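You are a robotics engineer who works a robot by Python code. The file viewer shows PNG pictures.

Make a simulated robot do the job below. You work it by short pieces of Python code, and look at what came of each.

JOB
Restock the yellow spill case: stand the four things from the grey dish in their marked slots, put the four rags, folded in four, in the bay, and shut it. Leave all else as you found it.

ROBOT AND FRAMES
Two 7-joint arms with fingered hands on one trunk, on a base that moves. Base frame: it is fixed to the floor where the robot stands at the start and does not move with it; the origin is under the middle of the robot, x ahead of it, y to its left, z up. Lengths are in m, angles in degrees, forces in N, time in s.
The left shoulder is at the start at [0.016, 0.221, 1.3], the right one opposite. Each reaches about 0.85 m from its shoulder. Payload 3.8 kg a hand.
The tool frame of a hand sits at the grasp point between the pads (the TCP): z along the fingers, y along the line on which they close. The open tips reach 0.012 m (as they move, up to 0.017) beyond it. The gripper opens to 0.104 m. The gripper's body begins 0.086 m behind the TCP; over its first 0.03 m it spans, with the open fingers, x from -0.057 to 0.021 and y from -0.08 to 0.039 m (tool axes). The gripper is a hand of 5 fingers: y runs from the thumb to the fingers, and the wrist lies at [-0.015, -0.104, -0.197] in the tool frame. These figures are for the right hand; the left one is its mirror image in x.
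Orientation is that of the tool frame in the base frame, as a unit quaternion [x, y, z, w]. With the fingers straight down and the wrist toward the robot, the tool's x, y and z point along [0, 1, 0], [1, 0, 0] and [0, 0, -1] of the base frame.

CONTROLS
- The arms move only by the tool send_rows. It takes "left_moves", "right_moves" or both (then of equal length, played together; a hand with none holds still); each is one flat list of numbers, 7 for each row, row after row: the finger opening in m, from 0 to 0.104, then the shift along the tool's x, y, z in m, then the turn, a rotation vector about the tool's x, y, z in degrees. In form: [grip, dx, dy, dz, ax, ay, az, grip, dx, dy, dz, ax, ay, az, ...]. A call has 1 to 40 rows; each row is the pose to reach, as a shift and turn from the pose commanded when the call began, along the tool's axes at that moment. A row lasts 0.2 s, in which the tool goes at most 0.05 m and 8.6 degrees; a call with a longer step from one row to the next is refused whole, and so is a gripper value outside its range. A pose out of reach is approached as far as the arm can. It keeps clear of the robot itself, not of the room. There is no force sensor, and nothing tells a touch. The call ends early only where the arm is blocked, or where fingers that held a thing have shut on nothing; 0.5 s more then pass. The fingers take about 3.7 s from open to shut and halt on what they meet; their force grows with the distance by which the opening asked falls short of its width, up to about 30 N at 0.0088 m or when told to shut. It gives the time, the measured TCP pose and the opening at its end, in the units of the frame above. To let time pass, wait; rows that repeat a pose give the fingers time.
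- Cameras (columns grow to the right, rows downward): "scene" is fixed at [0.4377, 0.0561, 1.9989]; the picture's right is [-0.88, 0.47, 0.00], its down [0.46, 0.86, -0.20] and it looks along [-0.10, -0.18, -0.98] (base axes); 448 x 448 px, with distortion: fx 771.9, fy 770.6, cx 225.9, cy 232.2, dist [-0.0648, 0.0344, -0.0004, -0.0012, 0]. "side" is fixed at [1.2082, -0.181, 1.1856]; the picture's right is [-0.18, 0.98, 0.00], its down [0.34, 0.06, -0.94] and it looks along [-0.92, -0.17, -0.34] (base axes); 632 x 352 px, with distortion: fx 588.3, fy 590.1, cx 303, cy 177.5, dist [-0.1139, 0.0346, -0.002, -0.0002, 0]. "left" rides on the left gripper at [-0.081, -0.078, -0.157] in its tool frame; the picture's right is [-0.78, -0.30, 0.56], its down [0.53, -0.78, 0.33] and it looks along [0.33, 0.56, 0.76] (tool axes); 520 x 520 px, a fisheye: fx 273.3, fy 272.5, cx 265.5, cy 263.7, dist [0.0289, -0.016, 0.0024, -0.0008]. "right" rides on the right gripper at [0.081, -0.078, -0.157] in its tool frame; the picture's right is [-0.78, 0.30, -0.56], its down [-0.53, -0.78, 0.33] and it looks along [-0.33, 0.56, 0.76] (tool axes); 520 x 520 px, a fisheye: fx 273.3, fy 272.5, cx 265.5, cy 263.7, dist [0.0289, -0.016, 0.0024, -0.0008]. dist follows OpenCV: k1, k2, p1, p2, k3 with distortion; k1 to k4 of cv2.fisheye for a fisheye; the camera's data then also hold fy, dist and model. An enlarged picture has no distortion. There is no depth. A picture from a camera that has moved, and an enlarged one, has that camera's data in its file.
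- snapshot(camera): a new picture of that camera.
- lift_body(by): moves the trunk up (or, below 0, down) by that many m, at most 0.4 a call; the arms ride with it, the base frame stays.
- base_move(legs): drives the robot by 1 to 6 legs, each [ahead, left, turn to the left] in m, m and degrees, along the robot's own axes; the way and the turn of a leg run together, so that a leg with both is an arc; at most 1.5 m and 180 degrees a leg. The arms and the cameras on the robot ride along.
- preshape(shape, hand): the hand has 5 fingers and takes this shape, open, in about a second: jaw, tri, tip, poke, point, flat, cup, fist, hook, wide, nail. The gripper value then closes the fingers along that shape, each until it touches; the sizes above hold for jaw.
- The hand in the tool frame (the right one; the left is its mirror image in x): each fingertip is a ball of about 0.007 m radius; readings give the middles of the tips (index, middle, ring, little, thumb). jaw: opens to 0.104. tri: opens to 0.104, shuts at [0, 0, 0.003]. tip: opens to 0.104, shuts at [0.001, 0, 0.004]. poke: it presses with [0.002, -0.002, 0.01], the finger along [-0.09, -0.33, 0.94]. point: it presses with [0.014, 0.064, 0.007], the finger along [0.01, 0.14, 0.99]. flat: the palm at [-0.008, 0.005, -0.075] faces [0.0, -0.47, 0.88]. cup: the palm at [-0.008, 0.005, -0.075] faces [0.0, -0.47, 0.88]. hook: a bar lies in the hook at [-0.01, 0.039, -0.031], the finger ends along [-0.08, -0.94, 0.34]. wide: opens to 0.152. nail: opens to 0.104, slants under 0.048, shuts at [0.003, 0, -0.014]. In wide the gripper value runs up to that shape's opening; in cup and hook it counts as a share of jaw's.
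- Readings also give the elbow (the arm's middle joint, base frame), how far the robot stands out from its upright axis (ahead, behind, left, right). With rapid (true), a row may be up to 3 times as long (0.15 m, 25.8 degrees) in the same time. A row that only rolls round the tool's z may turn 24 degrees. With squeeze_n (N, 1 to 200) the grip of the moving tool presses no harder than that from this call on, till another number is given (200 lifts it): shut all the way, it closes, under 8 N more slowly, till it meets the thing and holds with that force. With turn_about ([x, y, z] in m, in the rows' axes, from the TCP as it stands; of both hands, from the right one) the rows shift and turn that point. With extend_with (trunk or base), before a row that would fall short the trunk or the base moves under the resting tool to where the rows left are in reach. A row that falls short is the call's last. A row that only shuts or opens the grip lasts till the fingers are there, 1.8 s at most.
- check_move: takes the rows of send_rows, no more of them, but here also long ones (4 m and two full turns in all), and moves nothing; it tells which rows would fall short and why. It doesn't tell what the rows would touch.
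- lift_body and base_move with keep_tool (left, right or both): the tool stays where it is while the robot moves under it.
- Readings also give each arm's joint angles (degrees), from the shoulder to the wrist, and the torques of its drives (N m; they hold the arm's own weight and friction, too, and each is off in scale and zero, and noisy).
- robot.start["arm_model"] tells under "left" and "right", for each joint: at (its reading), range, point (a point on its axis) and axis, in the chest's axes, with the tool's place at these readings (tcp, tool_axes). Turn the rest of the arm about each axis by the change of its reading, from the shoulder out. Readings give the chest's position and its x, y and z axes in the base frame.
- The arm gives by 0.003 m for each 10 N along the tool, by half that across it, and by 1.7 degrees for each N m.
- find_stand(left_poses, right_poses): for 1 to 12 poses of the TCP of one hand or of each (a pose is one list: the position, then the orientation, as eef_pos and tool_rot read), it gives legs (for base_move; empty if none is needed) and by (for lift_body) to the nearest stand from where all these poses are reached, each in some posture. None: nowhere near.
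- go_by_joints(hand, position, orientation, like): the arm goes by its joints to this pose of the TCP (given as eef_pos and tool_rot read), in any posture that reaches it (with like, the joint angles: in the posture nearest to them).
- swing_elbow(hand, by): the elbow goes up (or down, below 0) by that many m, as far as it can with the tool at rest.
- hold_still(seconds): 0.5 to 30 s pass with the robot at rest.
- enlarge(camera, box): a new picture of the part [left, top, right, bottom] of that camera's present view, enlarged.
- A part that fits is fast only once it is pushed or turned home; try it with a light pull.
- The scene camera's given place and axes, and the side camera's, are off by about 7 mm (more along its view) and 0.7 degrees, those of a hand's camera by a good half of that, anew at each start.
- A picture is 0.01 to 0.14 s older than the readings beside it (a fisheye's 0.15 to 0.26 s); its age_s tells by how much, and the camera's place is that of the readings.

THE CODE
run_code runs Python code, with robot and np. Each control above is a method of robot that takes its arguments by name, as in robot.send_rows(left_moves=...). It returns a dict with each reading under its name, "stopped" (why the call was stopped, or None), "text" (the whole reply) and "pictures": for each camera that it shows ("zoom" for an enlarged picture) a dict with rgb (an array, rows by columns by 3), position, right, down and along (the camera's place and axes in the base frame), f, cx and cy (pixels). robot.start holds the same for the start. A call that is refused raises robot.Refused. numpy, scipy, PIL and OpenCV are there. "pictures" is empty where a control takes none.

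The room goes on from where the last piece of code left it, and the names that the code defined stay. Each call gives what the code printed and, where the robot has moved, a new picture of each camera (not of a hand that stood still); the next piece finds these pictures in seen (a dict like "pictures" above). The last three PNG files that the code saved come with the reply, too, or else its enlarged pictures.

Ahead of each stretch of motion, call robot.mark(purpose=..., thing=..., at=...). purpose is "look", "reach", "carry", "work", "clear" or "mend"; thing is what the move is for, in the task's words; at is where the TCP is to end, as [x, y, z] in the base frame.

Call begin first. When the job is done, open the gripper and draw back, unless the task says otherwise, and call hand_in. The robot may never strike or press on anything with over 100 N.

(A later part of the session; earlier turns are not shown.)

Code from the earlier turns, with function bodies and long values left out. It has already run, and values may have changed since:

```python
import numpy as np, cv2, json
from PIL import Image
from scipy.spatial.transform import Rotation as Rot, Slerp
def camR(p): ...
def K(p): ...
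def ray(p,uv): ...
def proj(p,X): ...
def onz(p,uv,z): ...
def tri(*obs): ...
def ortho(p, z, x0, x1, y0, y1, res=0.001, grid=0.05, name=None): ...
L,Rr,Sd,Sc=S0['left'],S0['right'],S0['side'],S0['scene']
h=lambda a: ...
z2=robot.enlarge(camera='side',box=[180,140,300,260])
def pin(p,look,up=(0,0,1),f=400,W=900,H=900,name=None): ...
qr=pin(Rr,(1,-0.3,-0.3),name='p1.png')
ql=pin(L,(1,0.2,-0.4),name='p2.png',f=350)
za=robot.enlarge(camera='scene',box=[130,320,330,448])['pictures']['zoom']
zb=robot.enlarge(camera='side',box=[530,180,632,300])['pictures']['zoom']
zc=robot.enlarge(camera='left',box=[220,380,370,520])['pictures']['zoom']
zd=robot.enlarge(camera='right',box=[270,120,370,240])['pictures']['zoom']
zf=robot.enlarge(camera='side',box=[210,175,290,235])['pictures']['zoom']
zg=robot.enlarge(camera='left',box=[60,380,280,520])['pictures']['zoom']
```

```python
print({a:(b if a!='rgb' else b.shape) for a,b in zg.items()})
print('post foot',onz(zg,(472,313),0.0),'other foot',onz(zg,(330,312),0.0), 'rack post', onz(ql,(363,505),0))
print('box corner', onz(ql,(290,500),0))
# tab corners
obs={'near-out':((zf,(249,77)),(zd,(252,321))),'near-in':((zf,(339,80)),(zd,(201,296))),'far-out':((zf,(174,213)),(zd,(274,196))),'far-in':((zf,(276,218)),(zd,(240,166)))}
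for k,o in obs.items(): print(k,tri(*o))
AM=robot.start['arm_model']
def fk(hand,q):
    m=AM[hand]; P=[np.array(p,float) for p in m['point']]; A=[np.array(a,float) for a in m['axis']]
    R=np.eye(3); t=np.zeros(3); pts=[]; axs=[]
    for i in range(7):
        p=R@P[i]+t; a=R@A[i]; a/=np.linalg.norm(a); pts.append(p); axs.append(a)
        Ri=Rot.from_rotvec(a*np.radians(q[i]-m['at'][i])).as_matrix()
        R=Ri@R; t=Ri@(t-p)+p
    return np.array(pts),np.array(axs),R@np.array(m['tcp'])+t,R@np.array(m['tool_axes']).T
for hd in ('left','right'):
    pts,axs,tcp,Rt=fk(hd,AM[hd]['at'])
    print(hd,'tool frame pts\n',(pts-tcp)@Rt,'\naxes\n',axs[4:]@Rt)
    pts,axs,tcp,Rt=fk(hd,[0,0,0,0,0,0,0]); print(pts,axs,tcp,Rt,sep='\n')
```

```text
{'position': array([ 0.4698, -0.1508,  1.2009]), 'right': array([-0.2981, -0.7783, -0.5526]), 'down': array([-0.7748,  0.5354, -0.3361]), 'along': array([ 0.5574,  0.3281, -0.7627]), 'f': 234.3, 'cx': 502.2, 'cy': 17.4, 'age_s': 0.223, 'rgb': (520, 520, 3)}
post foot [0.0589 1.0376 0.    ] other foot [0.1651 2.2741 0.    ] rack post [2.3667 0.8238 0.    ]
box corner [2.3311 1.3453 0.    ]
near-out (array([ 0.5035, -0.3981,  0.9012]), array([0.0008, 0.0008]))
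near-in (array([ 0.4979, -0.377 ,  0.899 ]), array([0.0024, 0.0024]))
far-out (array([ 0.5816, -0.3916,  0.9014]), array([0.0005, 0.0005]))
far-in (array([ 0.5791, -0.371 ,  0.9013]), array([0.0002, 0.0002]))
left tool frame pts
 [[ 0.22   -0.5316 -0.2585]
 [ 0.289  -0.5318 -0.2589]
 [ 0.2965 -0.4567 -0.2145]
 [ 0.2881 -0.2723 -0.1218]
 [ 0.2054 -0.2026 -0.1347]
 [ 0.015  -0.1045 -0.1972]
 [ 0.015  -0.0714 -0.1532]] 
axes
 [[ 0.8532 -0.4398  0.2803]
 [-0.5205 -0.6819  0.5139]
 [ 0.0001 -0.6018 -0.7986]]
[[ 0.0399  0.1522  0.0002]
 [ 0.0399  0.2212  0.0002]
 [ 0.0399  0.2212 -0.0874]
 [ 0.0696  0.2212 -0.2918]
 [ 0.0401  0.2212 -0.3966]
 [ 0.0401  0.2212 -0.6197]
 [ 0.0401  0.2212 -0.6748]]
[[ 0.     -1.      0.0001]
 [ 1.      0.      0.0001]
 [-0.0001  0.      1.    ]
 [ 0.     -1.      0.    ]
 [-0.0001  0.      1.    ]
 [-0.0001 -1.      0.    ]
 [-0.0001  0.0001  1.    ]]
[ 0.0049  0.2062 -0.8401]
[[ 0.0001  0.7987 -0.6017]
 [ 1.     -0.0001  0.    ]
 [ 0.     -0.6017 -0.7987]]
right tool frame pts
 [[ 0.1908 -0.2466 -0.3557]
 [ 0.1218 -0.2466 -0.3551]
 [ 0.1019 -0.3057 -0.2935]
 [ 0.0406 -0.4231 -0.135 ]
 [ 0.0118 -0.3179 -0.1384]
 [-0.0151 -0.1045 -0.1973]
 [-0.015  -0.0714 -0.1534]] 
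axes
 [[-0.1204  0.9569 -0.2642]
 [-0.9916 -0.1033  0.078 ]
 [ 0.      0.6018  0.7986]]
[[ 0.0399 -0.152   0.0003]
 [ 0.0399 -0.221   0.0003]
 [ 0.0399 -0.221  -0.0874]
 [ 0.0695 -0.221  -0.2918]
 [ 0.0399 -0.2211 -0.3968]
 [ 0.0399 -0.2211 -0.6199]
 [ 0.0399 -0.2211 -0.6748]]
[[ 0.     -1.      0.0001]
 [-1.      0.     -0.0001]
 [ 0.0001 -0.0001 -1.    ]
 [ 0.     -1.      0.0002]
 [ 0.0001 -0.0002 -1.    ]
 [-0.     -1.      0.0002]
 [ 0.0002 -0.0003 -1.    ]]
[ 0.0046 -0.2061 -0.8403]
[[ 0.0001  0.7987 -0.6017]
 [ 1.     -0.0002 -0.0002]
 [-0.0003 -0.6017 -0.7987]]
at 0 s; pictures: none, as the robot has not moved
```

```python
from scipy.interpolate import PchipInterpolator
ST={k:v for k,v in robot.start.items()}
def upd(r):
    for k,v in r.items():
        if k not in('pictures','text'): ST[k]=v
    if r.get('stopped'): print('STOPPED:',r['stopped'])
    return r
def pose(hd): return np.array(ST[hd+'_eef_pos'],float),Rot.from_quat(ST[hd+'_tool_rot'])
RD=Rot.from_matrix(np.array([[0,1,0],[1,0,0],[0,0,-1.]]).T)
def ori(yaw=0,pitch=0,lean=0):
    # yaw about z; pitch>0 tips the fingers forward (away from wrist); lean>0 leans the hand's body to the left of the heading
    return Rot.from_euler('z',yaw,degrees=True)*Rot.from_euler('x',-lean,degrees=True)*Rot.from_euler('y',-pitch,degrees=True)*RD
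GR={'left':0.104,'right':0.104}
def dense(hd,wps,smooth=True):
    p0,R0=pose(hd)
    P=[p0];Q=[R0];G=[GR[hd]]
    for w in wps:
        P.append(P[-1] if w[0] is None else np.array(w[0],float)); Q.append(Q[-1] if (len(w)<2 or w[1] is None) else w[1]); G.append(G[-1] if (len(w)<3 or w[2] is None) else w[2])
    return np.array(P),Q,np.array(G)
def plan(spec,v=0.035,w=7.0,smooth=True,n=None,ease=True):
    # spec: {hand: [ (pos,rot,grip), ...]} with equal numbers of waypoints; returns rows and absolute poses
    D={hd:dense(hd,wp) for hd,wp in spec.items()}
    m=len(next(iter(D.values()))[0]); seg=np.full(m-1,1e-3)
    vv=np.broadcast_to(v,m-1)
    for hd,(P,Q,G) in D.items():
        for i in range(m-1):
            seg[i]=max(seg[i],np.linalg.norm(P[i+1]-P[i])/vv[i],np.degrees((Q[i].inv()*Q[i+1]).magnitude())/w,abs(G[i+1]-G[i])/0.0075)
    T=np.r_[0,np.cumsum(seg)]
    N=n or max(1,int(np.ceil(T[-1]+(1 if ease and T[-1]>2 else 0))))
    while True:
        s=np.arange(1,N+1)/N
        if ease and N>3:
            a=min(0.3,1.5/N); s=np.where(s<a,s*s/(2*a),np.where(s>1-a,1-a-(1-s)**2/(2*a),s-a/2))/(1-a)
        t=np.clip(s*T[-1],0,T[-1]); out={}; ok=True
        for hd,(P,Q,G) in D.items():
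            if smooth and m>2: p=PchipInterpolator(T,P,axis=0)(t)
            else: p=np.stack([np.interp(t,T,P[:,j]) for j in range(3)],1)
            q=Slerp(T,Rot.concatenate(Q))(t); g=np.interp(t,T,G)
            pp=np.vstack([P[0],p]); qq=Rot.concatenate([Q[0],q])
            if np.linalg.norm(np.diff(pp,axis=0),axis=1).max()>0.049 or np.degrees((qq[:-1].inv()*qq[1:]).magnitude()).max()>8.4: ok=False
            out[hd]=(p,q,g)
        if ok: return out
        N+=1
def torows(hd,p,q,g,base=None):
    p0,R0=base or pose(hd)
    d=R0.inv().apply(p-p0); a=np.degrees((R0.inv()*q).as_rotvec())
    return [float(x) for x in np.c_[g,np.atleast_2d(d),np.atleast_2d(a)].ravel()]
def check(pl):
    kw={hd+'_moves':torows(hd,p[:40],q[:40],g[:40]) for hd,(p,q,g) in pl.items()}
    r=robot.check_move(**kw); print(r['text']); return r
def run(pl,quiet=False,**kw):
    N=len(next(iter(pl.values()))[0]); i=0; base={hd:None for hd in pl}
    while i<N:
        j=min(N,i+40)
        a={hd+'_moves':torows(hd,p[i:j],q[i:j],g[i:j],base[hd]) for hd,(p,q,g) in pl.items()}
        r=upd(robot.send_rows(**a,**kw))
        for hd,(p,q,g) in pl.items(): GR[hd]=float(g[j-1]); base[hd]=(p[j-1],q[j-1])
        if r.get('stopped'): break
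        i=j
    for hd,(p,q,g) in pl.items():
        pm,Rm=pose(hd)
        if not quiet: print(hd,'rows',N,'at',pm,'err mm',((pm-p[-1])*1000).round(1),'deg',round(np.degrees((Rm.inv()*q[-1]).magnitude()),1),'grip',ST[hd+'_grip_width'],'elbow',ST[hd+'_elbow'],'q',ST[hd+'_joint angles'])
    return r
def mv(hd,*wps,v=0.035,w=7.0,smooth=True,n=None,ease=True,**kw): return run(plan({hd:wps},v,w,smooth,n,ease),**kw)
def grip(gs,n=1,**kw):
    a={hd+'_moves':[g,0,0,0,0,0,0]*n for hd,g in gs.items()}
    r=upd(robot.send_rows(**a,**kw)); GR.update(gs)
    print({hd:ST[hd+'_grip_width'] for hd in gs}); return r
def mark(purpose,thing,at): robot.mark(purpose=purpose,thing=thing,at=[float(x) for x in at])
def snap(c): return robot.snapshot(camera=c)['pictures'][c]
def zoom(c,box): return robot.enlarge(camera=c,box=[int(round(b)) for b in box])['pictures']['zoom']
def zoomat(c,X,half,p=None):
    p=p or snap(c); uv=proj(p,X); H,W=p['rgb'].shape[:2]
    hw=half*(W/H if c=='side' else 1)
    b=[max(0,uv[0]-hw),max(0,uv[1]-half),min(W,uv[0]+hw),min(H,uv[1]+half)]
    return zoom(c,b)
def show(p,name,pts=(),s=2,lines=()):
    im=cv2.resize(p['rgb'],None,fx=s,fy=s,interpolation=cv2.INTER_CUBIC)
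    for X in pts:
        u=(proj(p,X)+0.5)*s-0.5; cv2.drawMarker(im,(int(round(u[0])),int(round(u[1]))),(255,0,255),cv2.MARKER_CROSS,10,1)
    for Ls in lines:
        Ls=np.array(Ls); pp=np.vstack([np.linspace(Ls[i],Ls[i+1],12) for i in range(len(Ls)-1)])
        u=((proj(p,pp)+0.5)*s-0.5).round().astype(np.int32); cv2.polylines(im,[u],False,(0,255,255),1)
    Image.fromarray(im).save(name)
def tips(hd):
    p,R=pose(hd); return p+R.apply(np.array(ST[hd+'_fingertips']))
zh1=zoomat('side',(0.66,-0.143,0.89),30,Sd); zh2=zoomat('left',(0.66,-0.143,0.89),45,L); zh3=zoomat('right',(0.38,-0.165,0.89),45,Rr)
```

```text
at 0 s; pictures: 012_zoom.png, 013_zoom.png, 014_zoom.png
```

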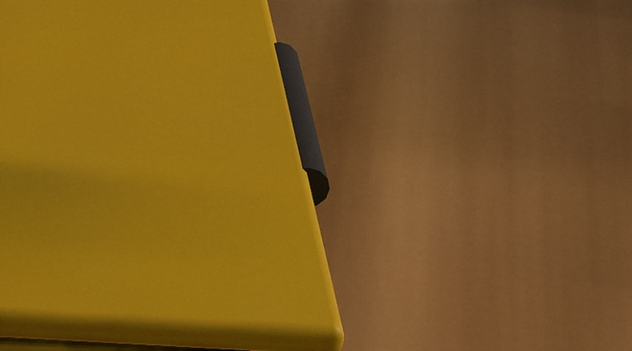

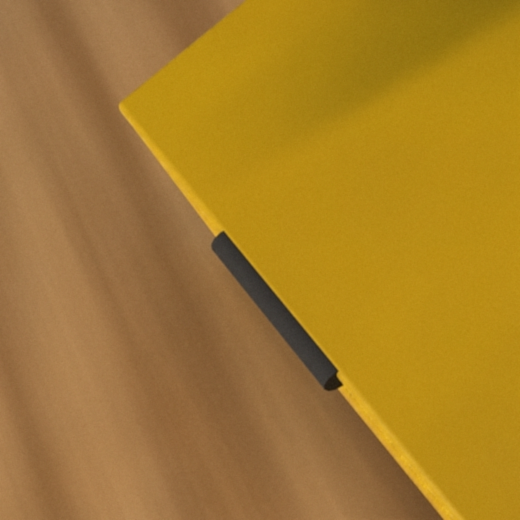

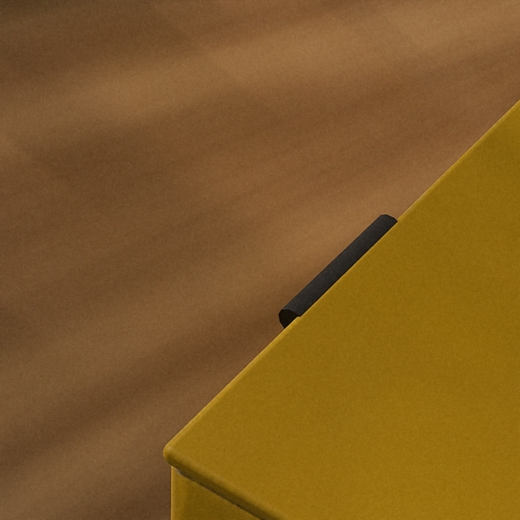

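```python
print(tri((zh1,(314,188)),(zh2,(223,243))))
CY=4.8; cu=np.array([np.cos(np.radians(CY)),np.sin(np.radians(CY)),0]); cv_=np.array([-cu[1],cu[0],0]); ez=np.array([0,0,1.])
TAB=np.array([0.5405,-0.3855,0.8965])
mark('reach','lid of the yellow spill case',TAB)
r=upd(robot.base_move(legs=[[0.0,0.2,0]])); print(r['text'])
r=upd(robot.preshape(shape='tip',hand='right')); print(ST['right_fingertips'],ST['right_grip_width'])
```

```text
(array([ 0.6687, -0.1434,  0.8919]), array([0.0002, 0.0002]))
clock: 1.9
left_eef_pos: [0.5476, 0.1238, 1.0433]
left_tool_rot: [0.708, 0.706, -0.001, 0.002]
left_grip_width: 0.1036
left_shape: jaw
left_fingertips: [[-0.0052, 0.0587, 0.0025], [0.0105, 0.0583, 0.0038], [0.0279, 0.0594, 0.0001], [0.043, 0.0571, -0.0193], [0.0003, -0.0591, 0.0012]]
left_joint angles: [60.7, 4.7, -61.7, 80.7, 22.0, -87.6, 58.6]
left_joint torques: [17.17, -2.16, 6.38, 3.62, -0.86, 0.26, 0.16]
left_elbow: [0.2759, 0.4169, 1.164]
right_eef_pos: [0.263, -0.1506, 0.9453]
right_tool_rot: [0.708, 0.707, -0.001, 0.002]
right_grip_width: 0.1037
right_shape: jaw
right_fingertips: [[0.0057, 0.0577, 0.0034], [-0.0117, 0.0586, 0.004], [-0.0277, 0.0589, -0.0001], [-0.043, 0.0568, -0.0192], [-0.0005, -0.0584, 0.0019]]
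right_joint angles: [-42.6, 13.5, 31.8, 143.4, 35.9, -68.6, -7.5]
right_joint torques: [-0.58, 2.71, 3.41, 7.66, 0.29, 0.96, -0.06]
right_elbow: [-0.16, -0.1061, 1.081]
trunk travel left (down, up): [-0.371, 0.085]
robot x, y, heading: [0.0026, 0.2007, -0.1]
stands out: [0.62, 0.32, 0.32, 0.41]
chest position: [-0.0238, 0.1949, 1.3009]
chest axes: [[0.9998, -0.0019, -0.0206], [0.0019, 1.0, 0.003], [0.0206, -0.003, 0.9998]]
[[0.0002, 0.0578, 0.0013], [-0.0091, -0.0031, -0.0433], [-0.025, -0.0081, -0.051], [-0.0373, -0.0083, -0.0549], [-0.0005, -0.0584, 0.0019]] 0.0977
at 3 s; pictures: scene, right, left, side
```

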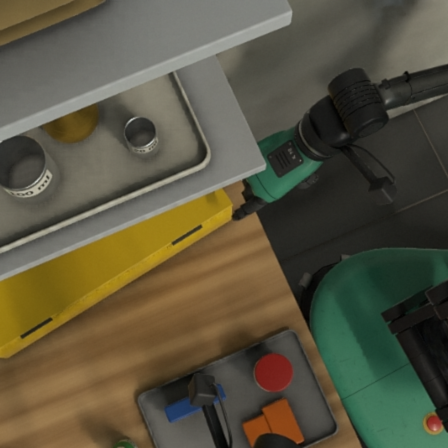

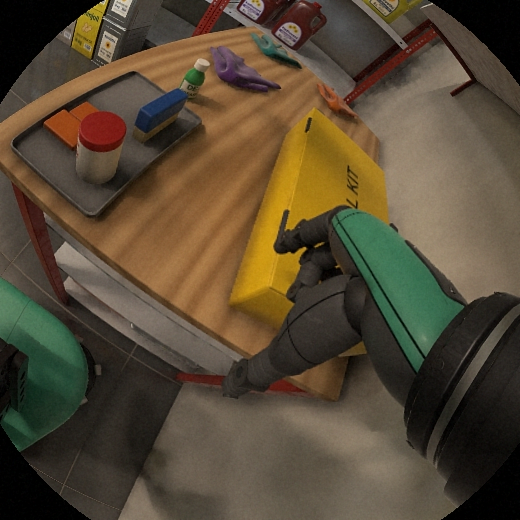

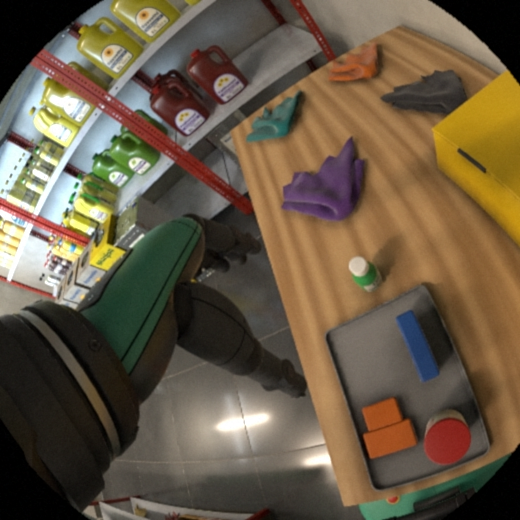

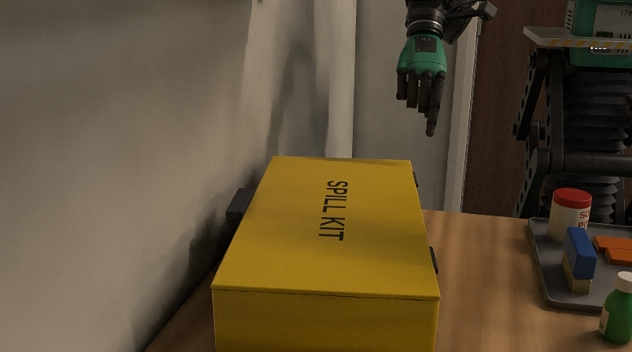

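```python
L1,R1=seen['left'],seen['right']
A_l=zoom('left',[320,240,500,490]); A_r=zoom('right',[0,45,220,225]); A_s=zoom('scene',[100,320,345,448]); A_d=zoom('side',[520,175,632,352])
for n,p in (('a',A_l),('b',A_r),('c',A_s)): show(p,f'{n}.png')
B_rags=zoom('left',[230,20,480,240])
```

```text
at 7 s; pictures: a.png, b.png, c.png
```

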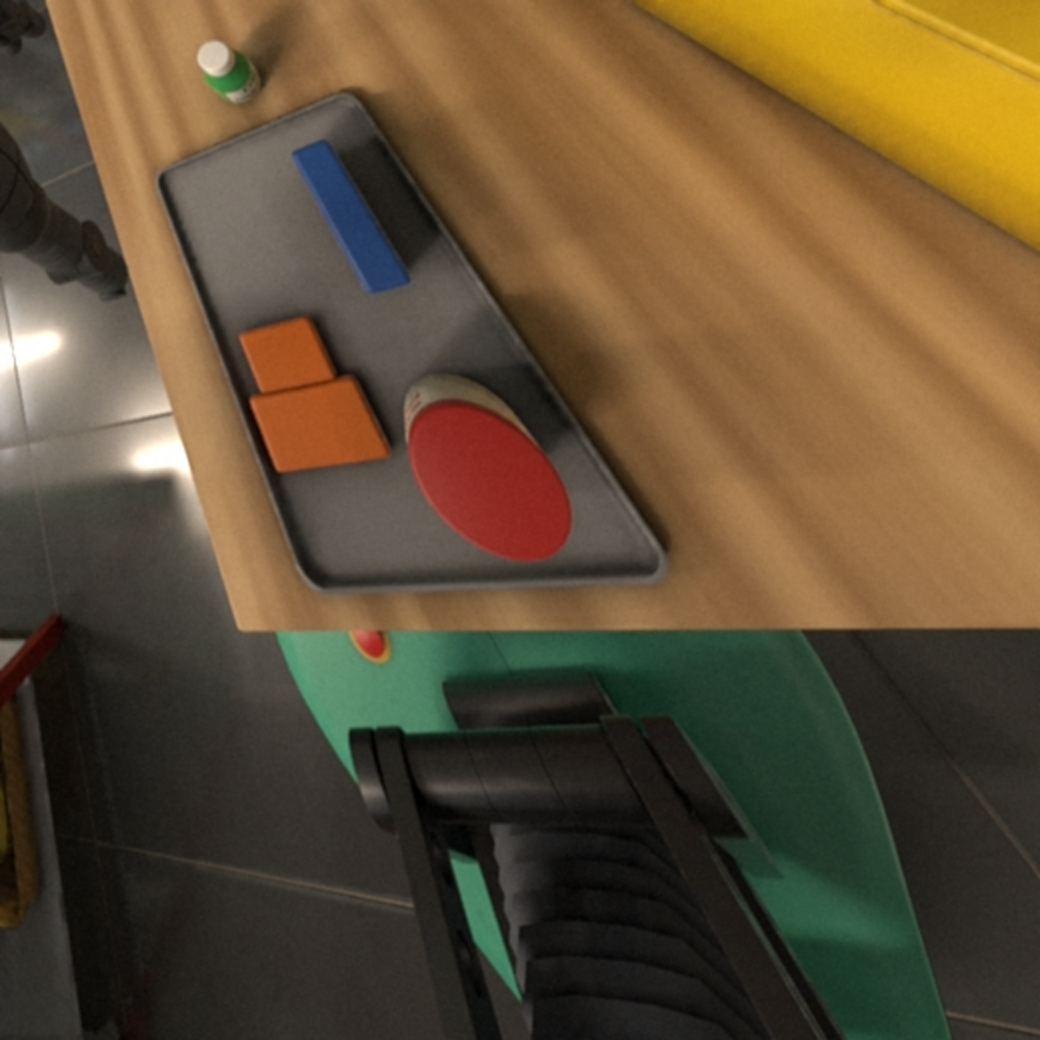

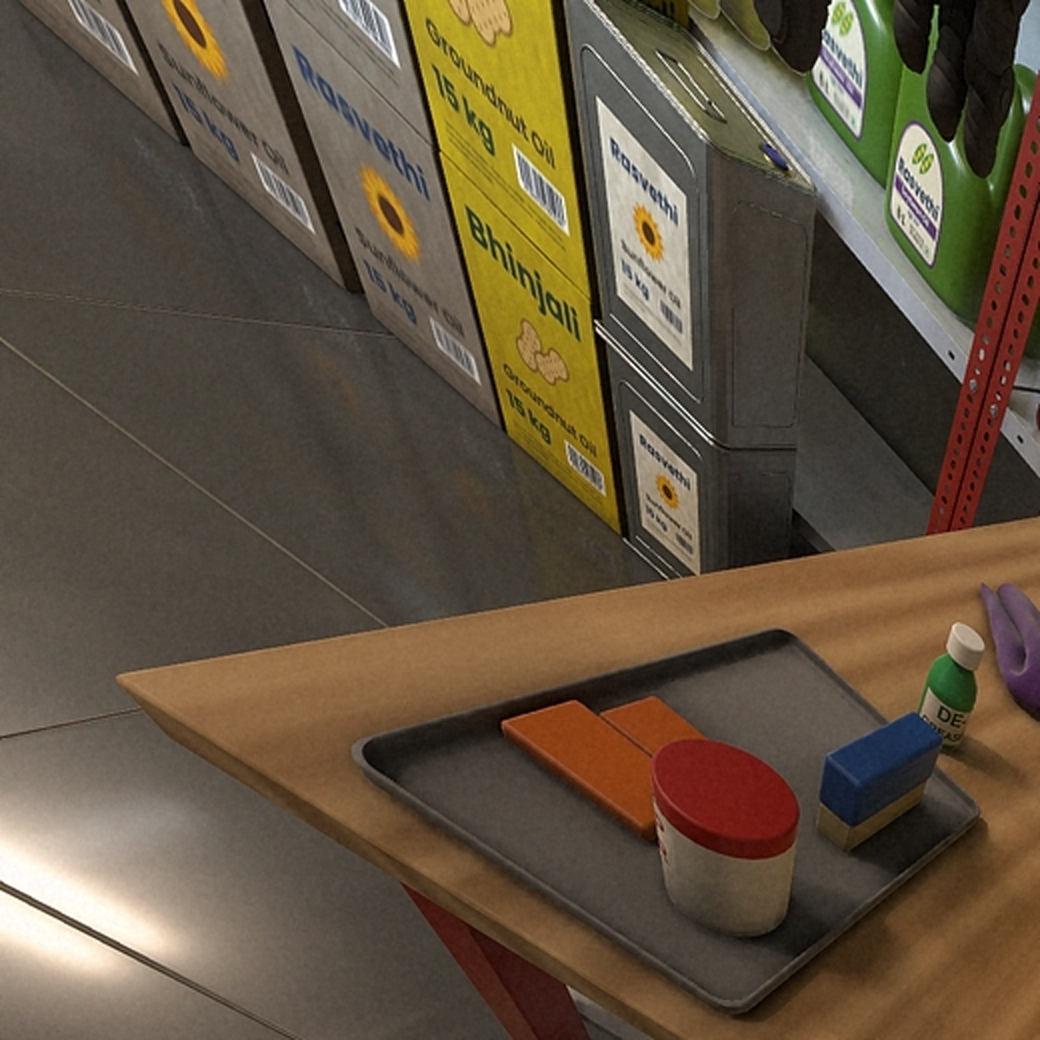

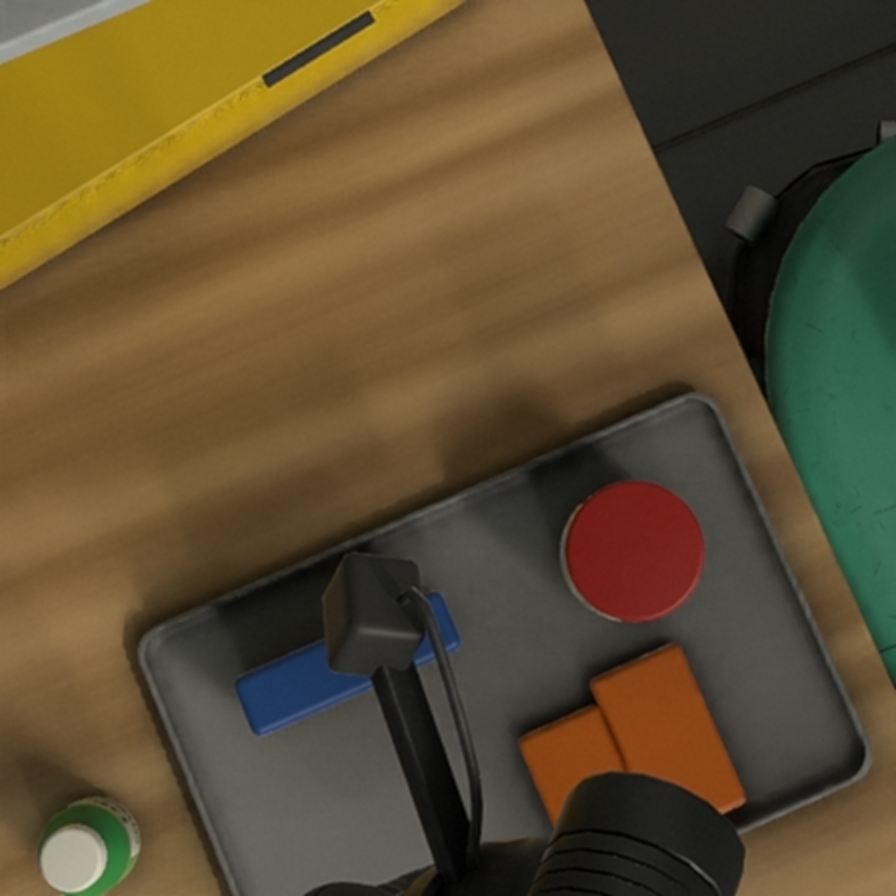

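```python
B_p=zoom('left',[270,125,380,235]); B_t=zoom('left',[235,75,315,155]); B_b=zoom('right',[165,45,225,110])
show(B_p,'a.png'); show(B_rags,'b.png'); show(B_b,'c.png',s=1)
```

```text
at 9 s; pictures: a.png, b.png, c.png
```

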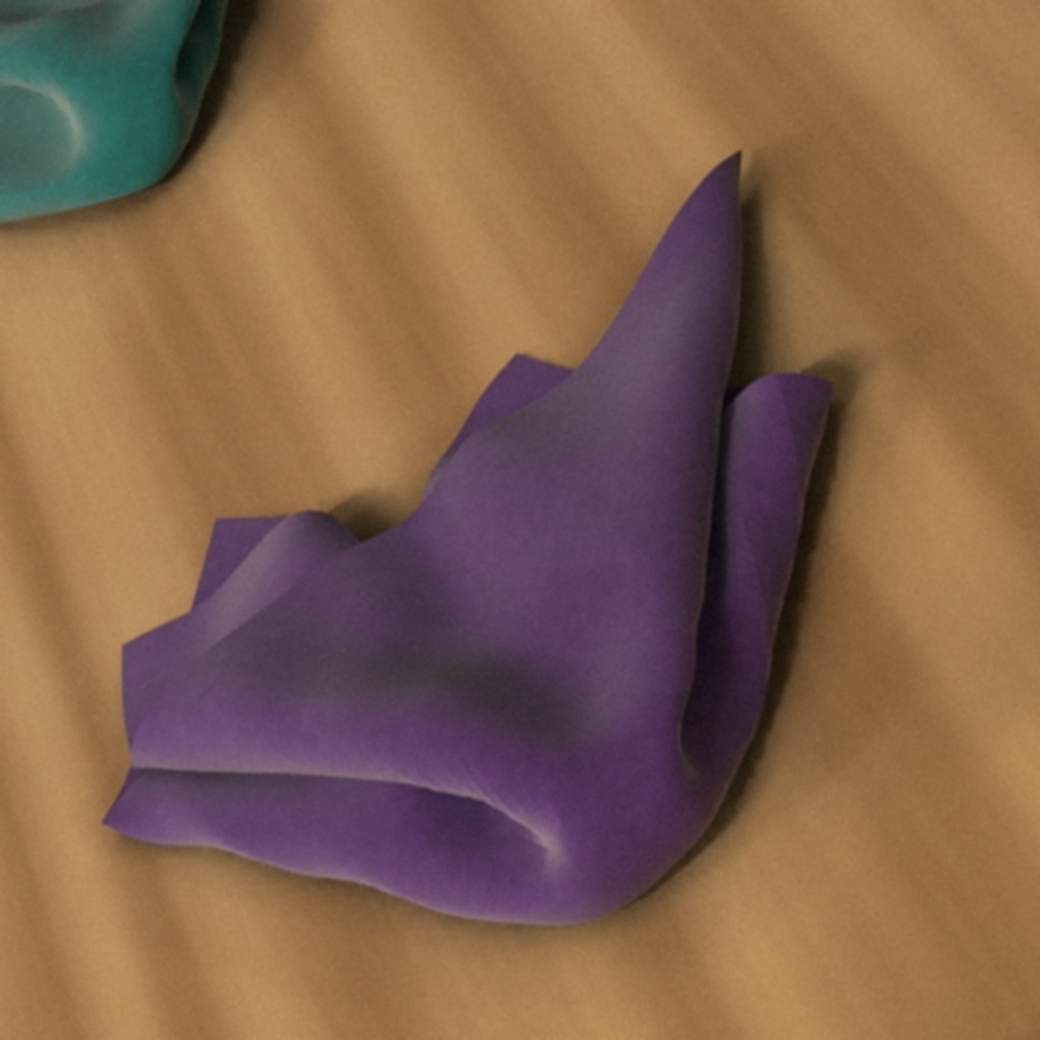

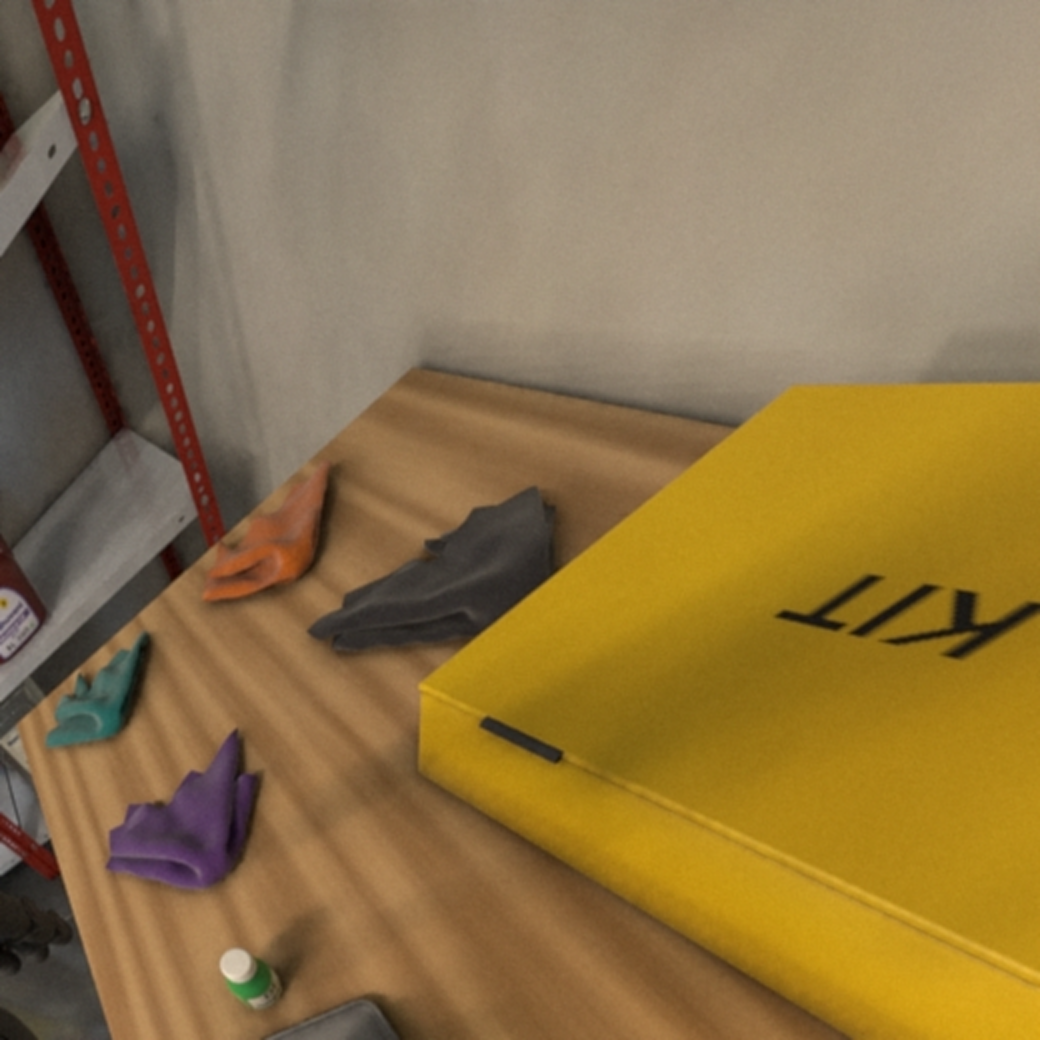

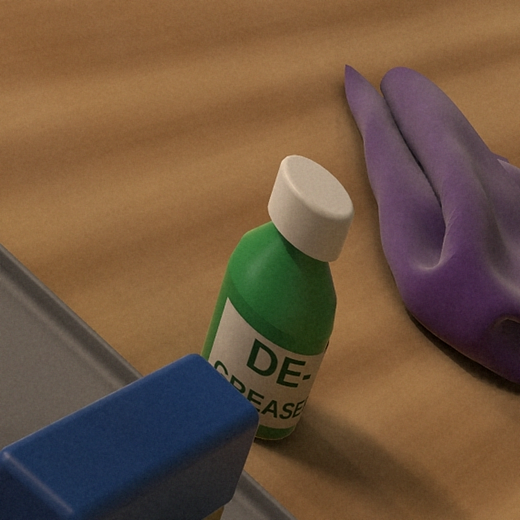

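```python
print('table near-left corner',tri((A_l,h((240,629))),(A_r,h((117,678))),(zc,(117,453))))
print('scraper wide near-left',tri((A_l,h((277,471))),(A_r,h((502,723))),(A_s,h((745,802))),(zc,(155,304))))
print('scraper wide far-left',tri((A_l,h((250,396))),(A_r,h((578,700))),(zc,(143,233))))
print('scraper wide near-right',tri((A_l,h((389,454))),(A_r,h((644,828))),(A_s,h((677,644)))))
print('scraper narrow far-left',tri((A_l,h((239,335))),(A_r,h((657,696))),(zc,(143,170))))
print('scraper narrow far-right',tri((A_l,h((307,317))),(A_s,h((520,739))),(zc,(197,155))))
print('brush near-left',tri((A_l,h((371,292))),(A_r,h((826,754))),(A_s,h((459,645)))))
print('brush near-right',tri((A_l,h((409,282))),(A_r,h((861,785))),(A_s,h((440,594)))))
print('brush far-left',tri((A_l,h((293,153))),(A_r,h((913,714))),(A_s,h((258,735)))))
print('brush far-right',tri((A_l,h((325,141))),(A_r,h((941,738))),(A_s,h((236,682)))))
print('jar top',tri((A_l,h((487,477))),(A_r,h((725,789))),(A_s,h((635,551)))))
print('bottle top',tri((A_l,h((215,56))),(B_b,(317,186)),(A_s,h((72,858)))))
print('table far right',tri((B_rags,h((417,367))),(Rr,h((690,208))),(L,h((705,104)))))
HG=np.array([0.6687,-0.1434,0.892]); HG=HG+cu*((TAB-HG)@cu)
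print('hinge pt',HG,'radius',np.linalg.norm(TAB-HG))
def lidpt(X,phi): return HG+Rot.from_rotvec(-cu*np.radians(phi)).apply(np.array(X)-HG)
def lean_of(phi): return np.interp(phi,[0,30,60,100,120],[40,58,70,78,82])
def tabori(lean): return Rot.from_rotvec(-cu*np.radians(lean))*ori(CY)
pre=TAB+np.array([0,0.03,0.045])
pl=plan({'right':[((0.38,-0.24,0.985),tabori(20)),(pre,tabori(40))],'left':[((0.45,0.30,1.05),None),((0.33,0.48,1.05),None)]})
check(pl)
rows=[pre]+[lidpt(TAB,f) for f in range(0,111,10)]; qs=[tabori(40)]+[tabori(lean_of(f)) for f in range(0,111,10)]
print(robot.check_move(right_moves=torows('right',np.array(rows),Rot.concatenate(qs),np.full(len(rows),0.09)))['text'])
```

```text
table near-left corner (array([0.3141, 0.247 , 0.7915]), array([0.0016, 0.0038, 0.0023]))
scraper wide near-left (array([0.3806, 0.1757, 0.8086]), array([0.0037, 0.0039, 0.0104, 0.0051]))
scraper wide far-left (array([0.4228, 0.1716, 0.8092]), array([0.0015, 0.0034, 0.0021]))
scraper wide near-right (array([0.3734, 0.1076, 0.8151]), array([0.0075, 0.0021, 0.0091]))
scraper narrow far-left (array([0.4574, 0.1591, 0.8103]), array([0.0004, 0.0031, 0.0027]))
scraper narrow far-right (array([0.4491, 0.1124, 0.7996]), array([0.0042, 0.0096, 0.0054]))
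brush near-left (array([0.4501, 0.0651, 0.8635]), array([0.0066, 0.0004, 0.0067]))
brush near-right (array([0.4481, 0.0445, 0.8633]), array([0.0069, 0.0008, 0.0074]))
brush far-left (array([0.5344, 0.0587, 0.862 ]), array([0.0056, 0.0011, 0.0048]))
brush far-right (array([0.5323, 0.0376, 0.8639]), array([0.0053, 0.0012, 0.0047]))
jar top (array([0.3734, 0.066 , 0.8778]), array([0.0073, 0.0019, 0.0081]))
bottle top (array([0.614 , 0.0661, 0.8832]), array([0.0035, 0.0018, 0.0023]))
table far right (array([ 1.1824, -0.4623,  0.8162]), array([0.0004, 0.0036, 0.0038]))
hinge pt [ 0.5212 -0.1558  0.892 ] radius 0.23056733930995638
left hand would fall short: row 11, 12, 13 (row 11: joint 4 at its end (1 is at the shoulder); short by 0.013 m and 0.0 degrees; the last pose is in reach with the trunk moved by 0.05 m; with extend_with the robot looks for a place from which the rows are in reach)
left fingertips at the last pose, as now bent (base frame): [[0.388, 0.473, 1.048], [0.389, 0.49, 1.046], [0.39, 0.507, 1.05], [0.387, 0.522, 1.069], [0.271, 0.48, 1.048]]
right fingertips at the last pose, as now bent (base frame): [[0.598, -0.353, 0.94], [0.535, -0.333, 0.983], [0.532, -0.341, 1.0], [0.531, -0.345, 1.011], [0.481, -0.363, 0.94]]
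every row is in reach
right fingertips at the last pose, as now bent (base frame): [[0.572, -0.071, 1.107], [0.508, -0.03, 1.124], [0.503, -0.025, 1.141], [0.502, -0.021, 1.153], [0.455, -0.081, 1.107]]
at 11 s; pictures: scene, side
```

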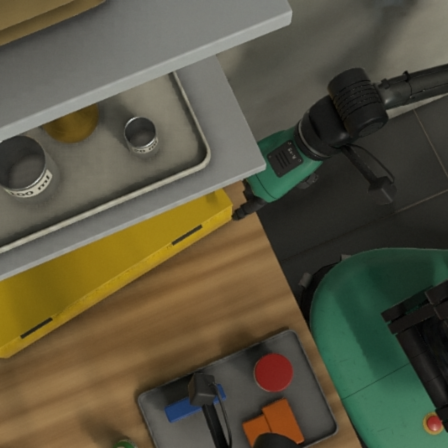

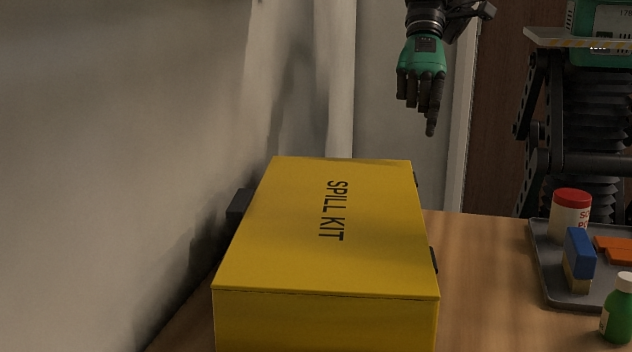

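```python
pl=plan({'right':[((0.39,-0.24,0.955),tabori(22)),(pre,tabori(40))],'left':[((0.48,0.30,1.03),None),((0.40,0.48,1.0),None)]})
mark('reach','lid of the yellow spill case',pre)
r=run(pl)
C_r=zoomat('right',TAB,90); C_s=zoomat('side',TAB+[0,0.01,0.02],45)
tb=[TAB+cu*a+cv_*b+ez*0.0045 for a,b in ((-.04,-.011),(.04,-.011),(.04,.011),(-.04,.011),(-.04,-.011))]
show(C_r,'a.png',pts=tips('right')[[0,4]],lines=[tb]); show(C_s,'b.png',pts=tips('right')[[0,4]],lines=[tb])
```

```text
right rows 13 at [ 0.5406 -0.3561  0.9414] err mm [ 0.1 -0.6 -0.1] deg 0.1 grip 0.0977 elbow [0.101, -0.201, 1.084] q [15.5, 37.5, 0.0, 81.1, 6.7, -53.0, -15.8]
left rows 13 at [0.4002 0.4795 1.0002] err mm [ 0.2 -0.5  0.2] deg 0.1 grip 0.1037 elbow [0.0541, 0.7091, 1.2689] q [23.5, 85.2, -41.7, 132.1, 41.8, -55.5, 59.2]
at 16 s; pictures: scene, right, left, side, a.png, b.png
```

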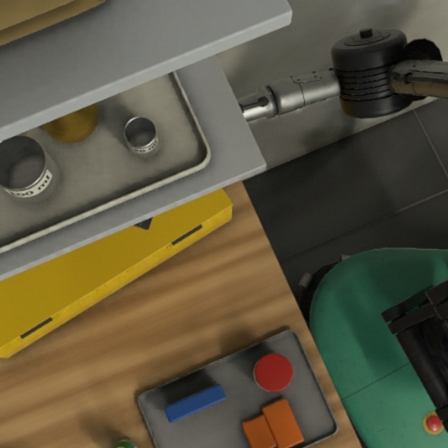

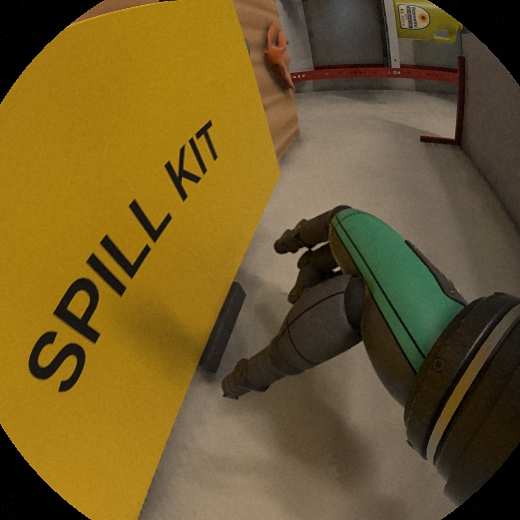

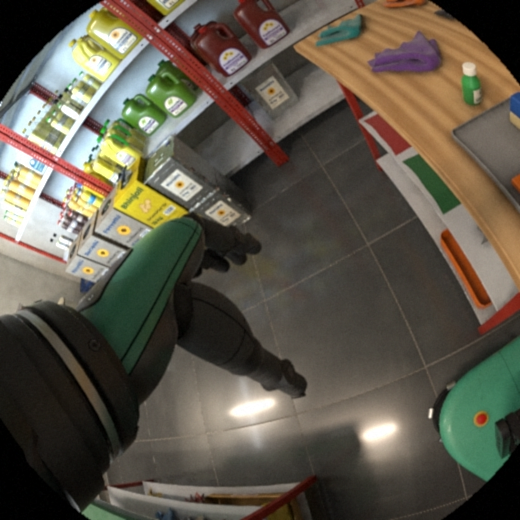

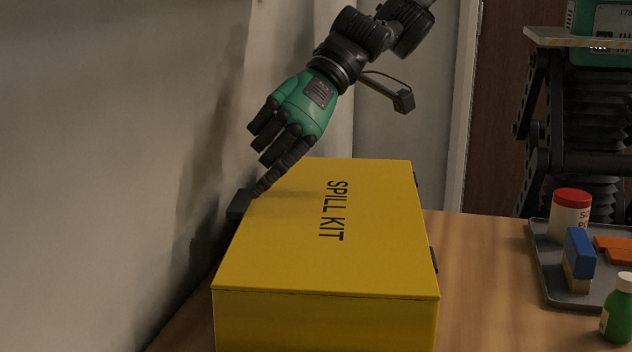

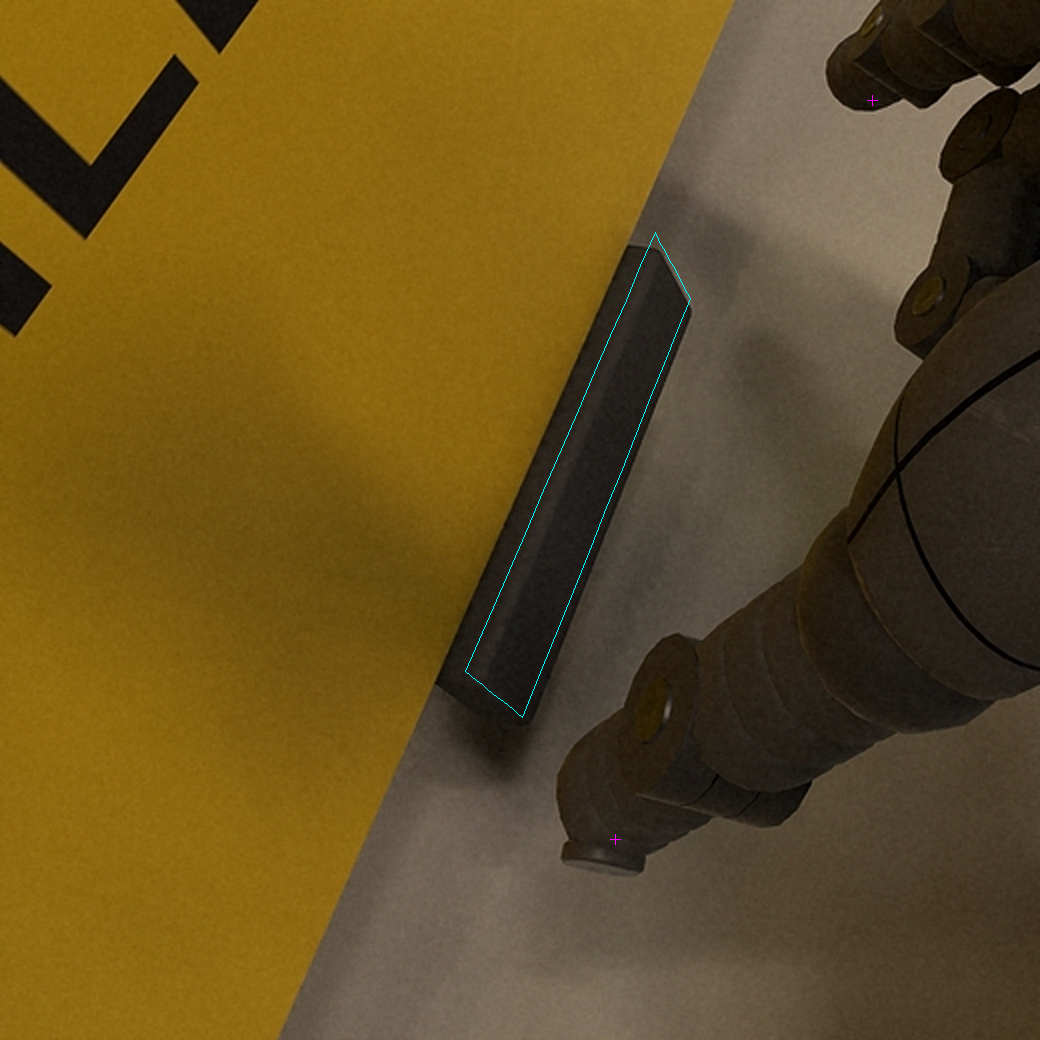

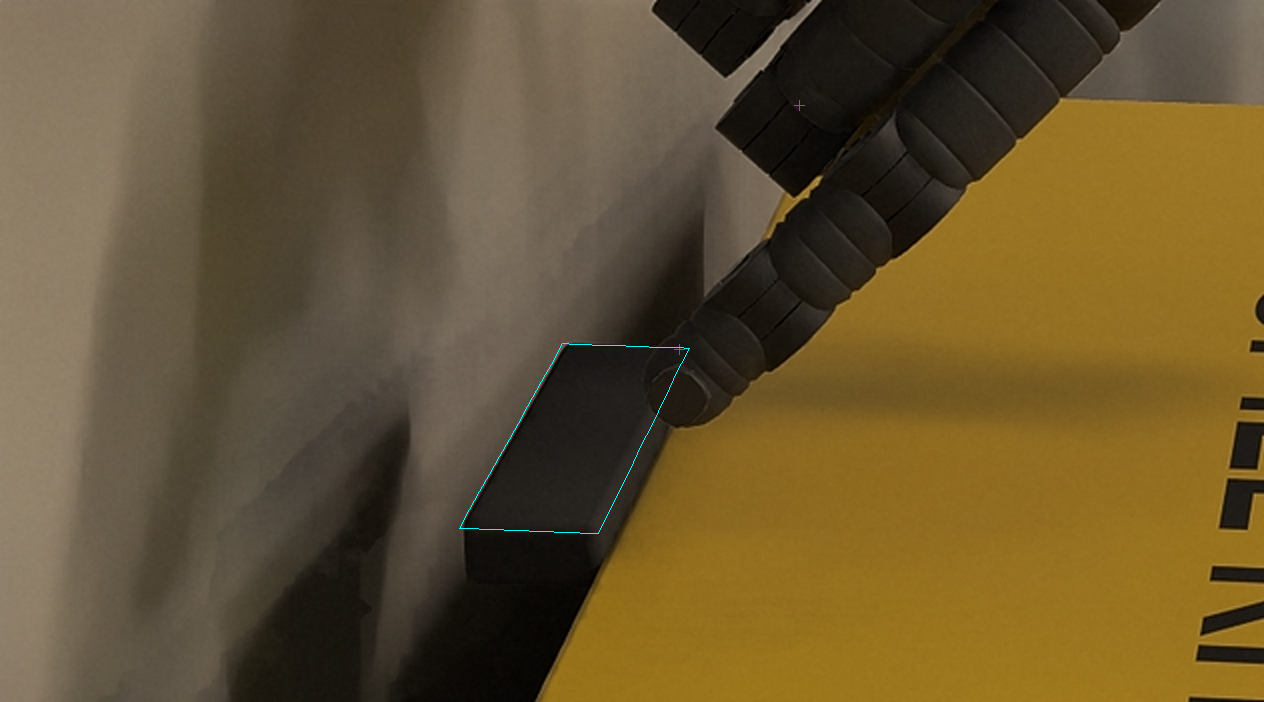

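```python
G0=TAB+np.array([-0.004,-0.001,0.002])
mark('reach','lid of the yellow spill case',G0)
r=mv('right',(G0+[0,0.004,0.018],),(G0,),v=0.018)
C_r=zoomat('right',TAB,110); C_s=zoomat('side',TAB+[0,0.01,0.01],35)
show(C_r,'a.png',pts=tips('right')[[0,4]],lines=[tb]); show(C_s,'b.png',pts=tips('right')[[0,4]],lines=[tb])
```

```text
right rows 5 at [ 0.5367 -0.3871  0.899 ] err mm [ 0.2 -0.6  0.5] deg 0.0 grip 0.0977 elbow [0.1039, -0.1999, 1.0849] q [16.2, 37.4, -0.3, 71.2, 7.7, -43.6, -17.5]
at 19 s; pictures: scene, right, side, a.png, b.png
```

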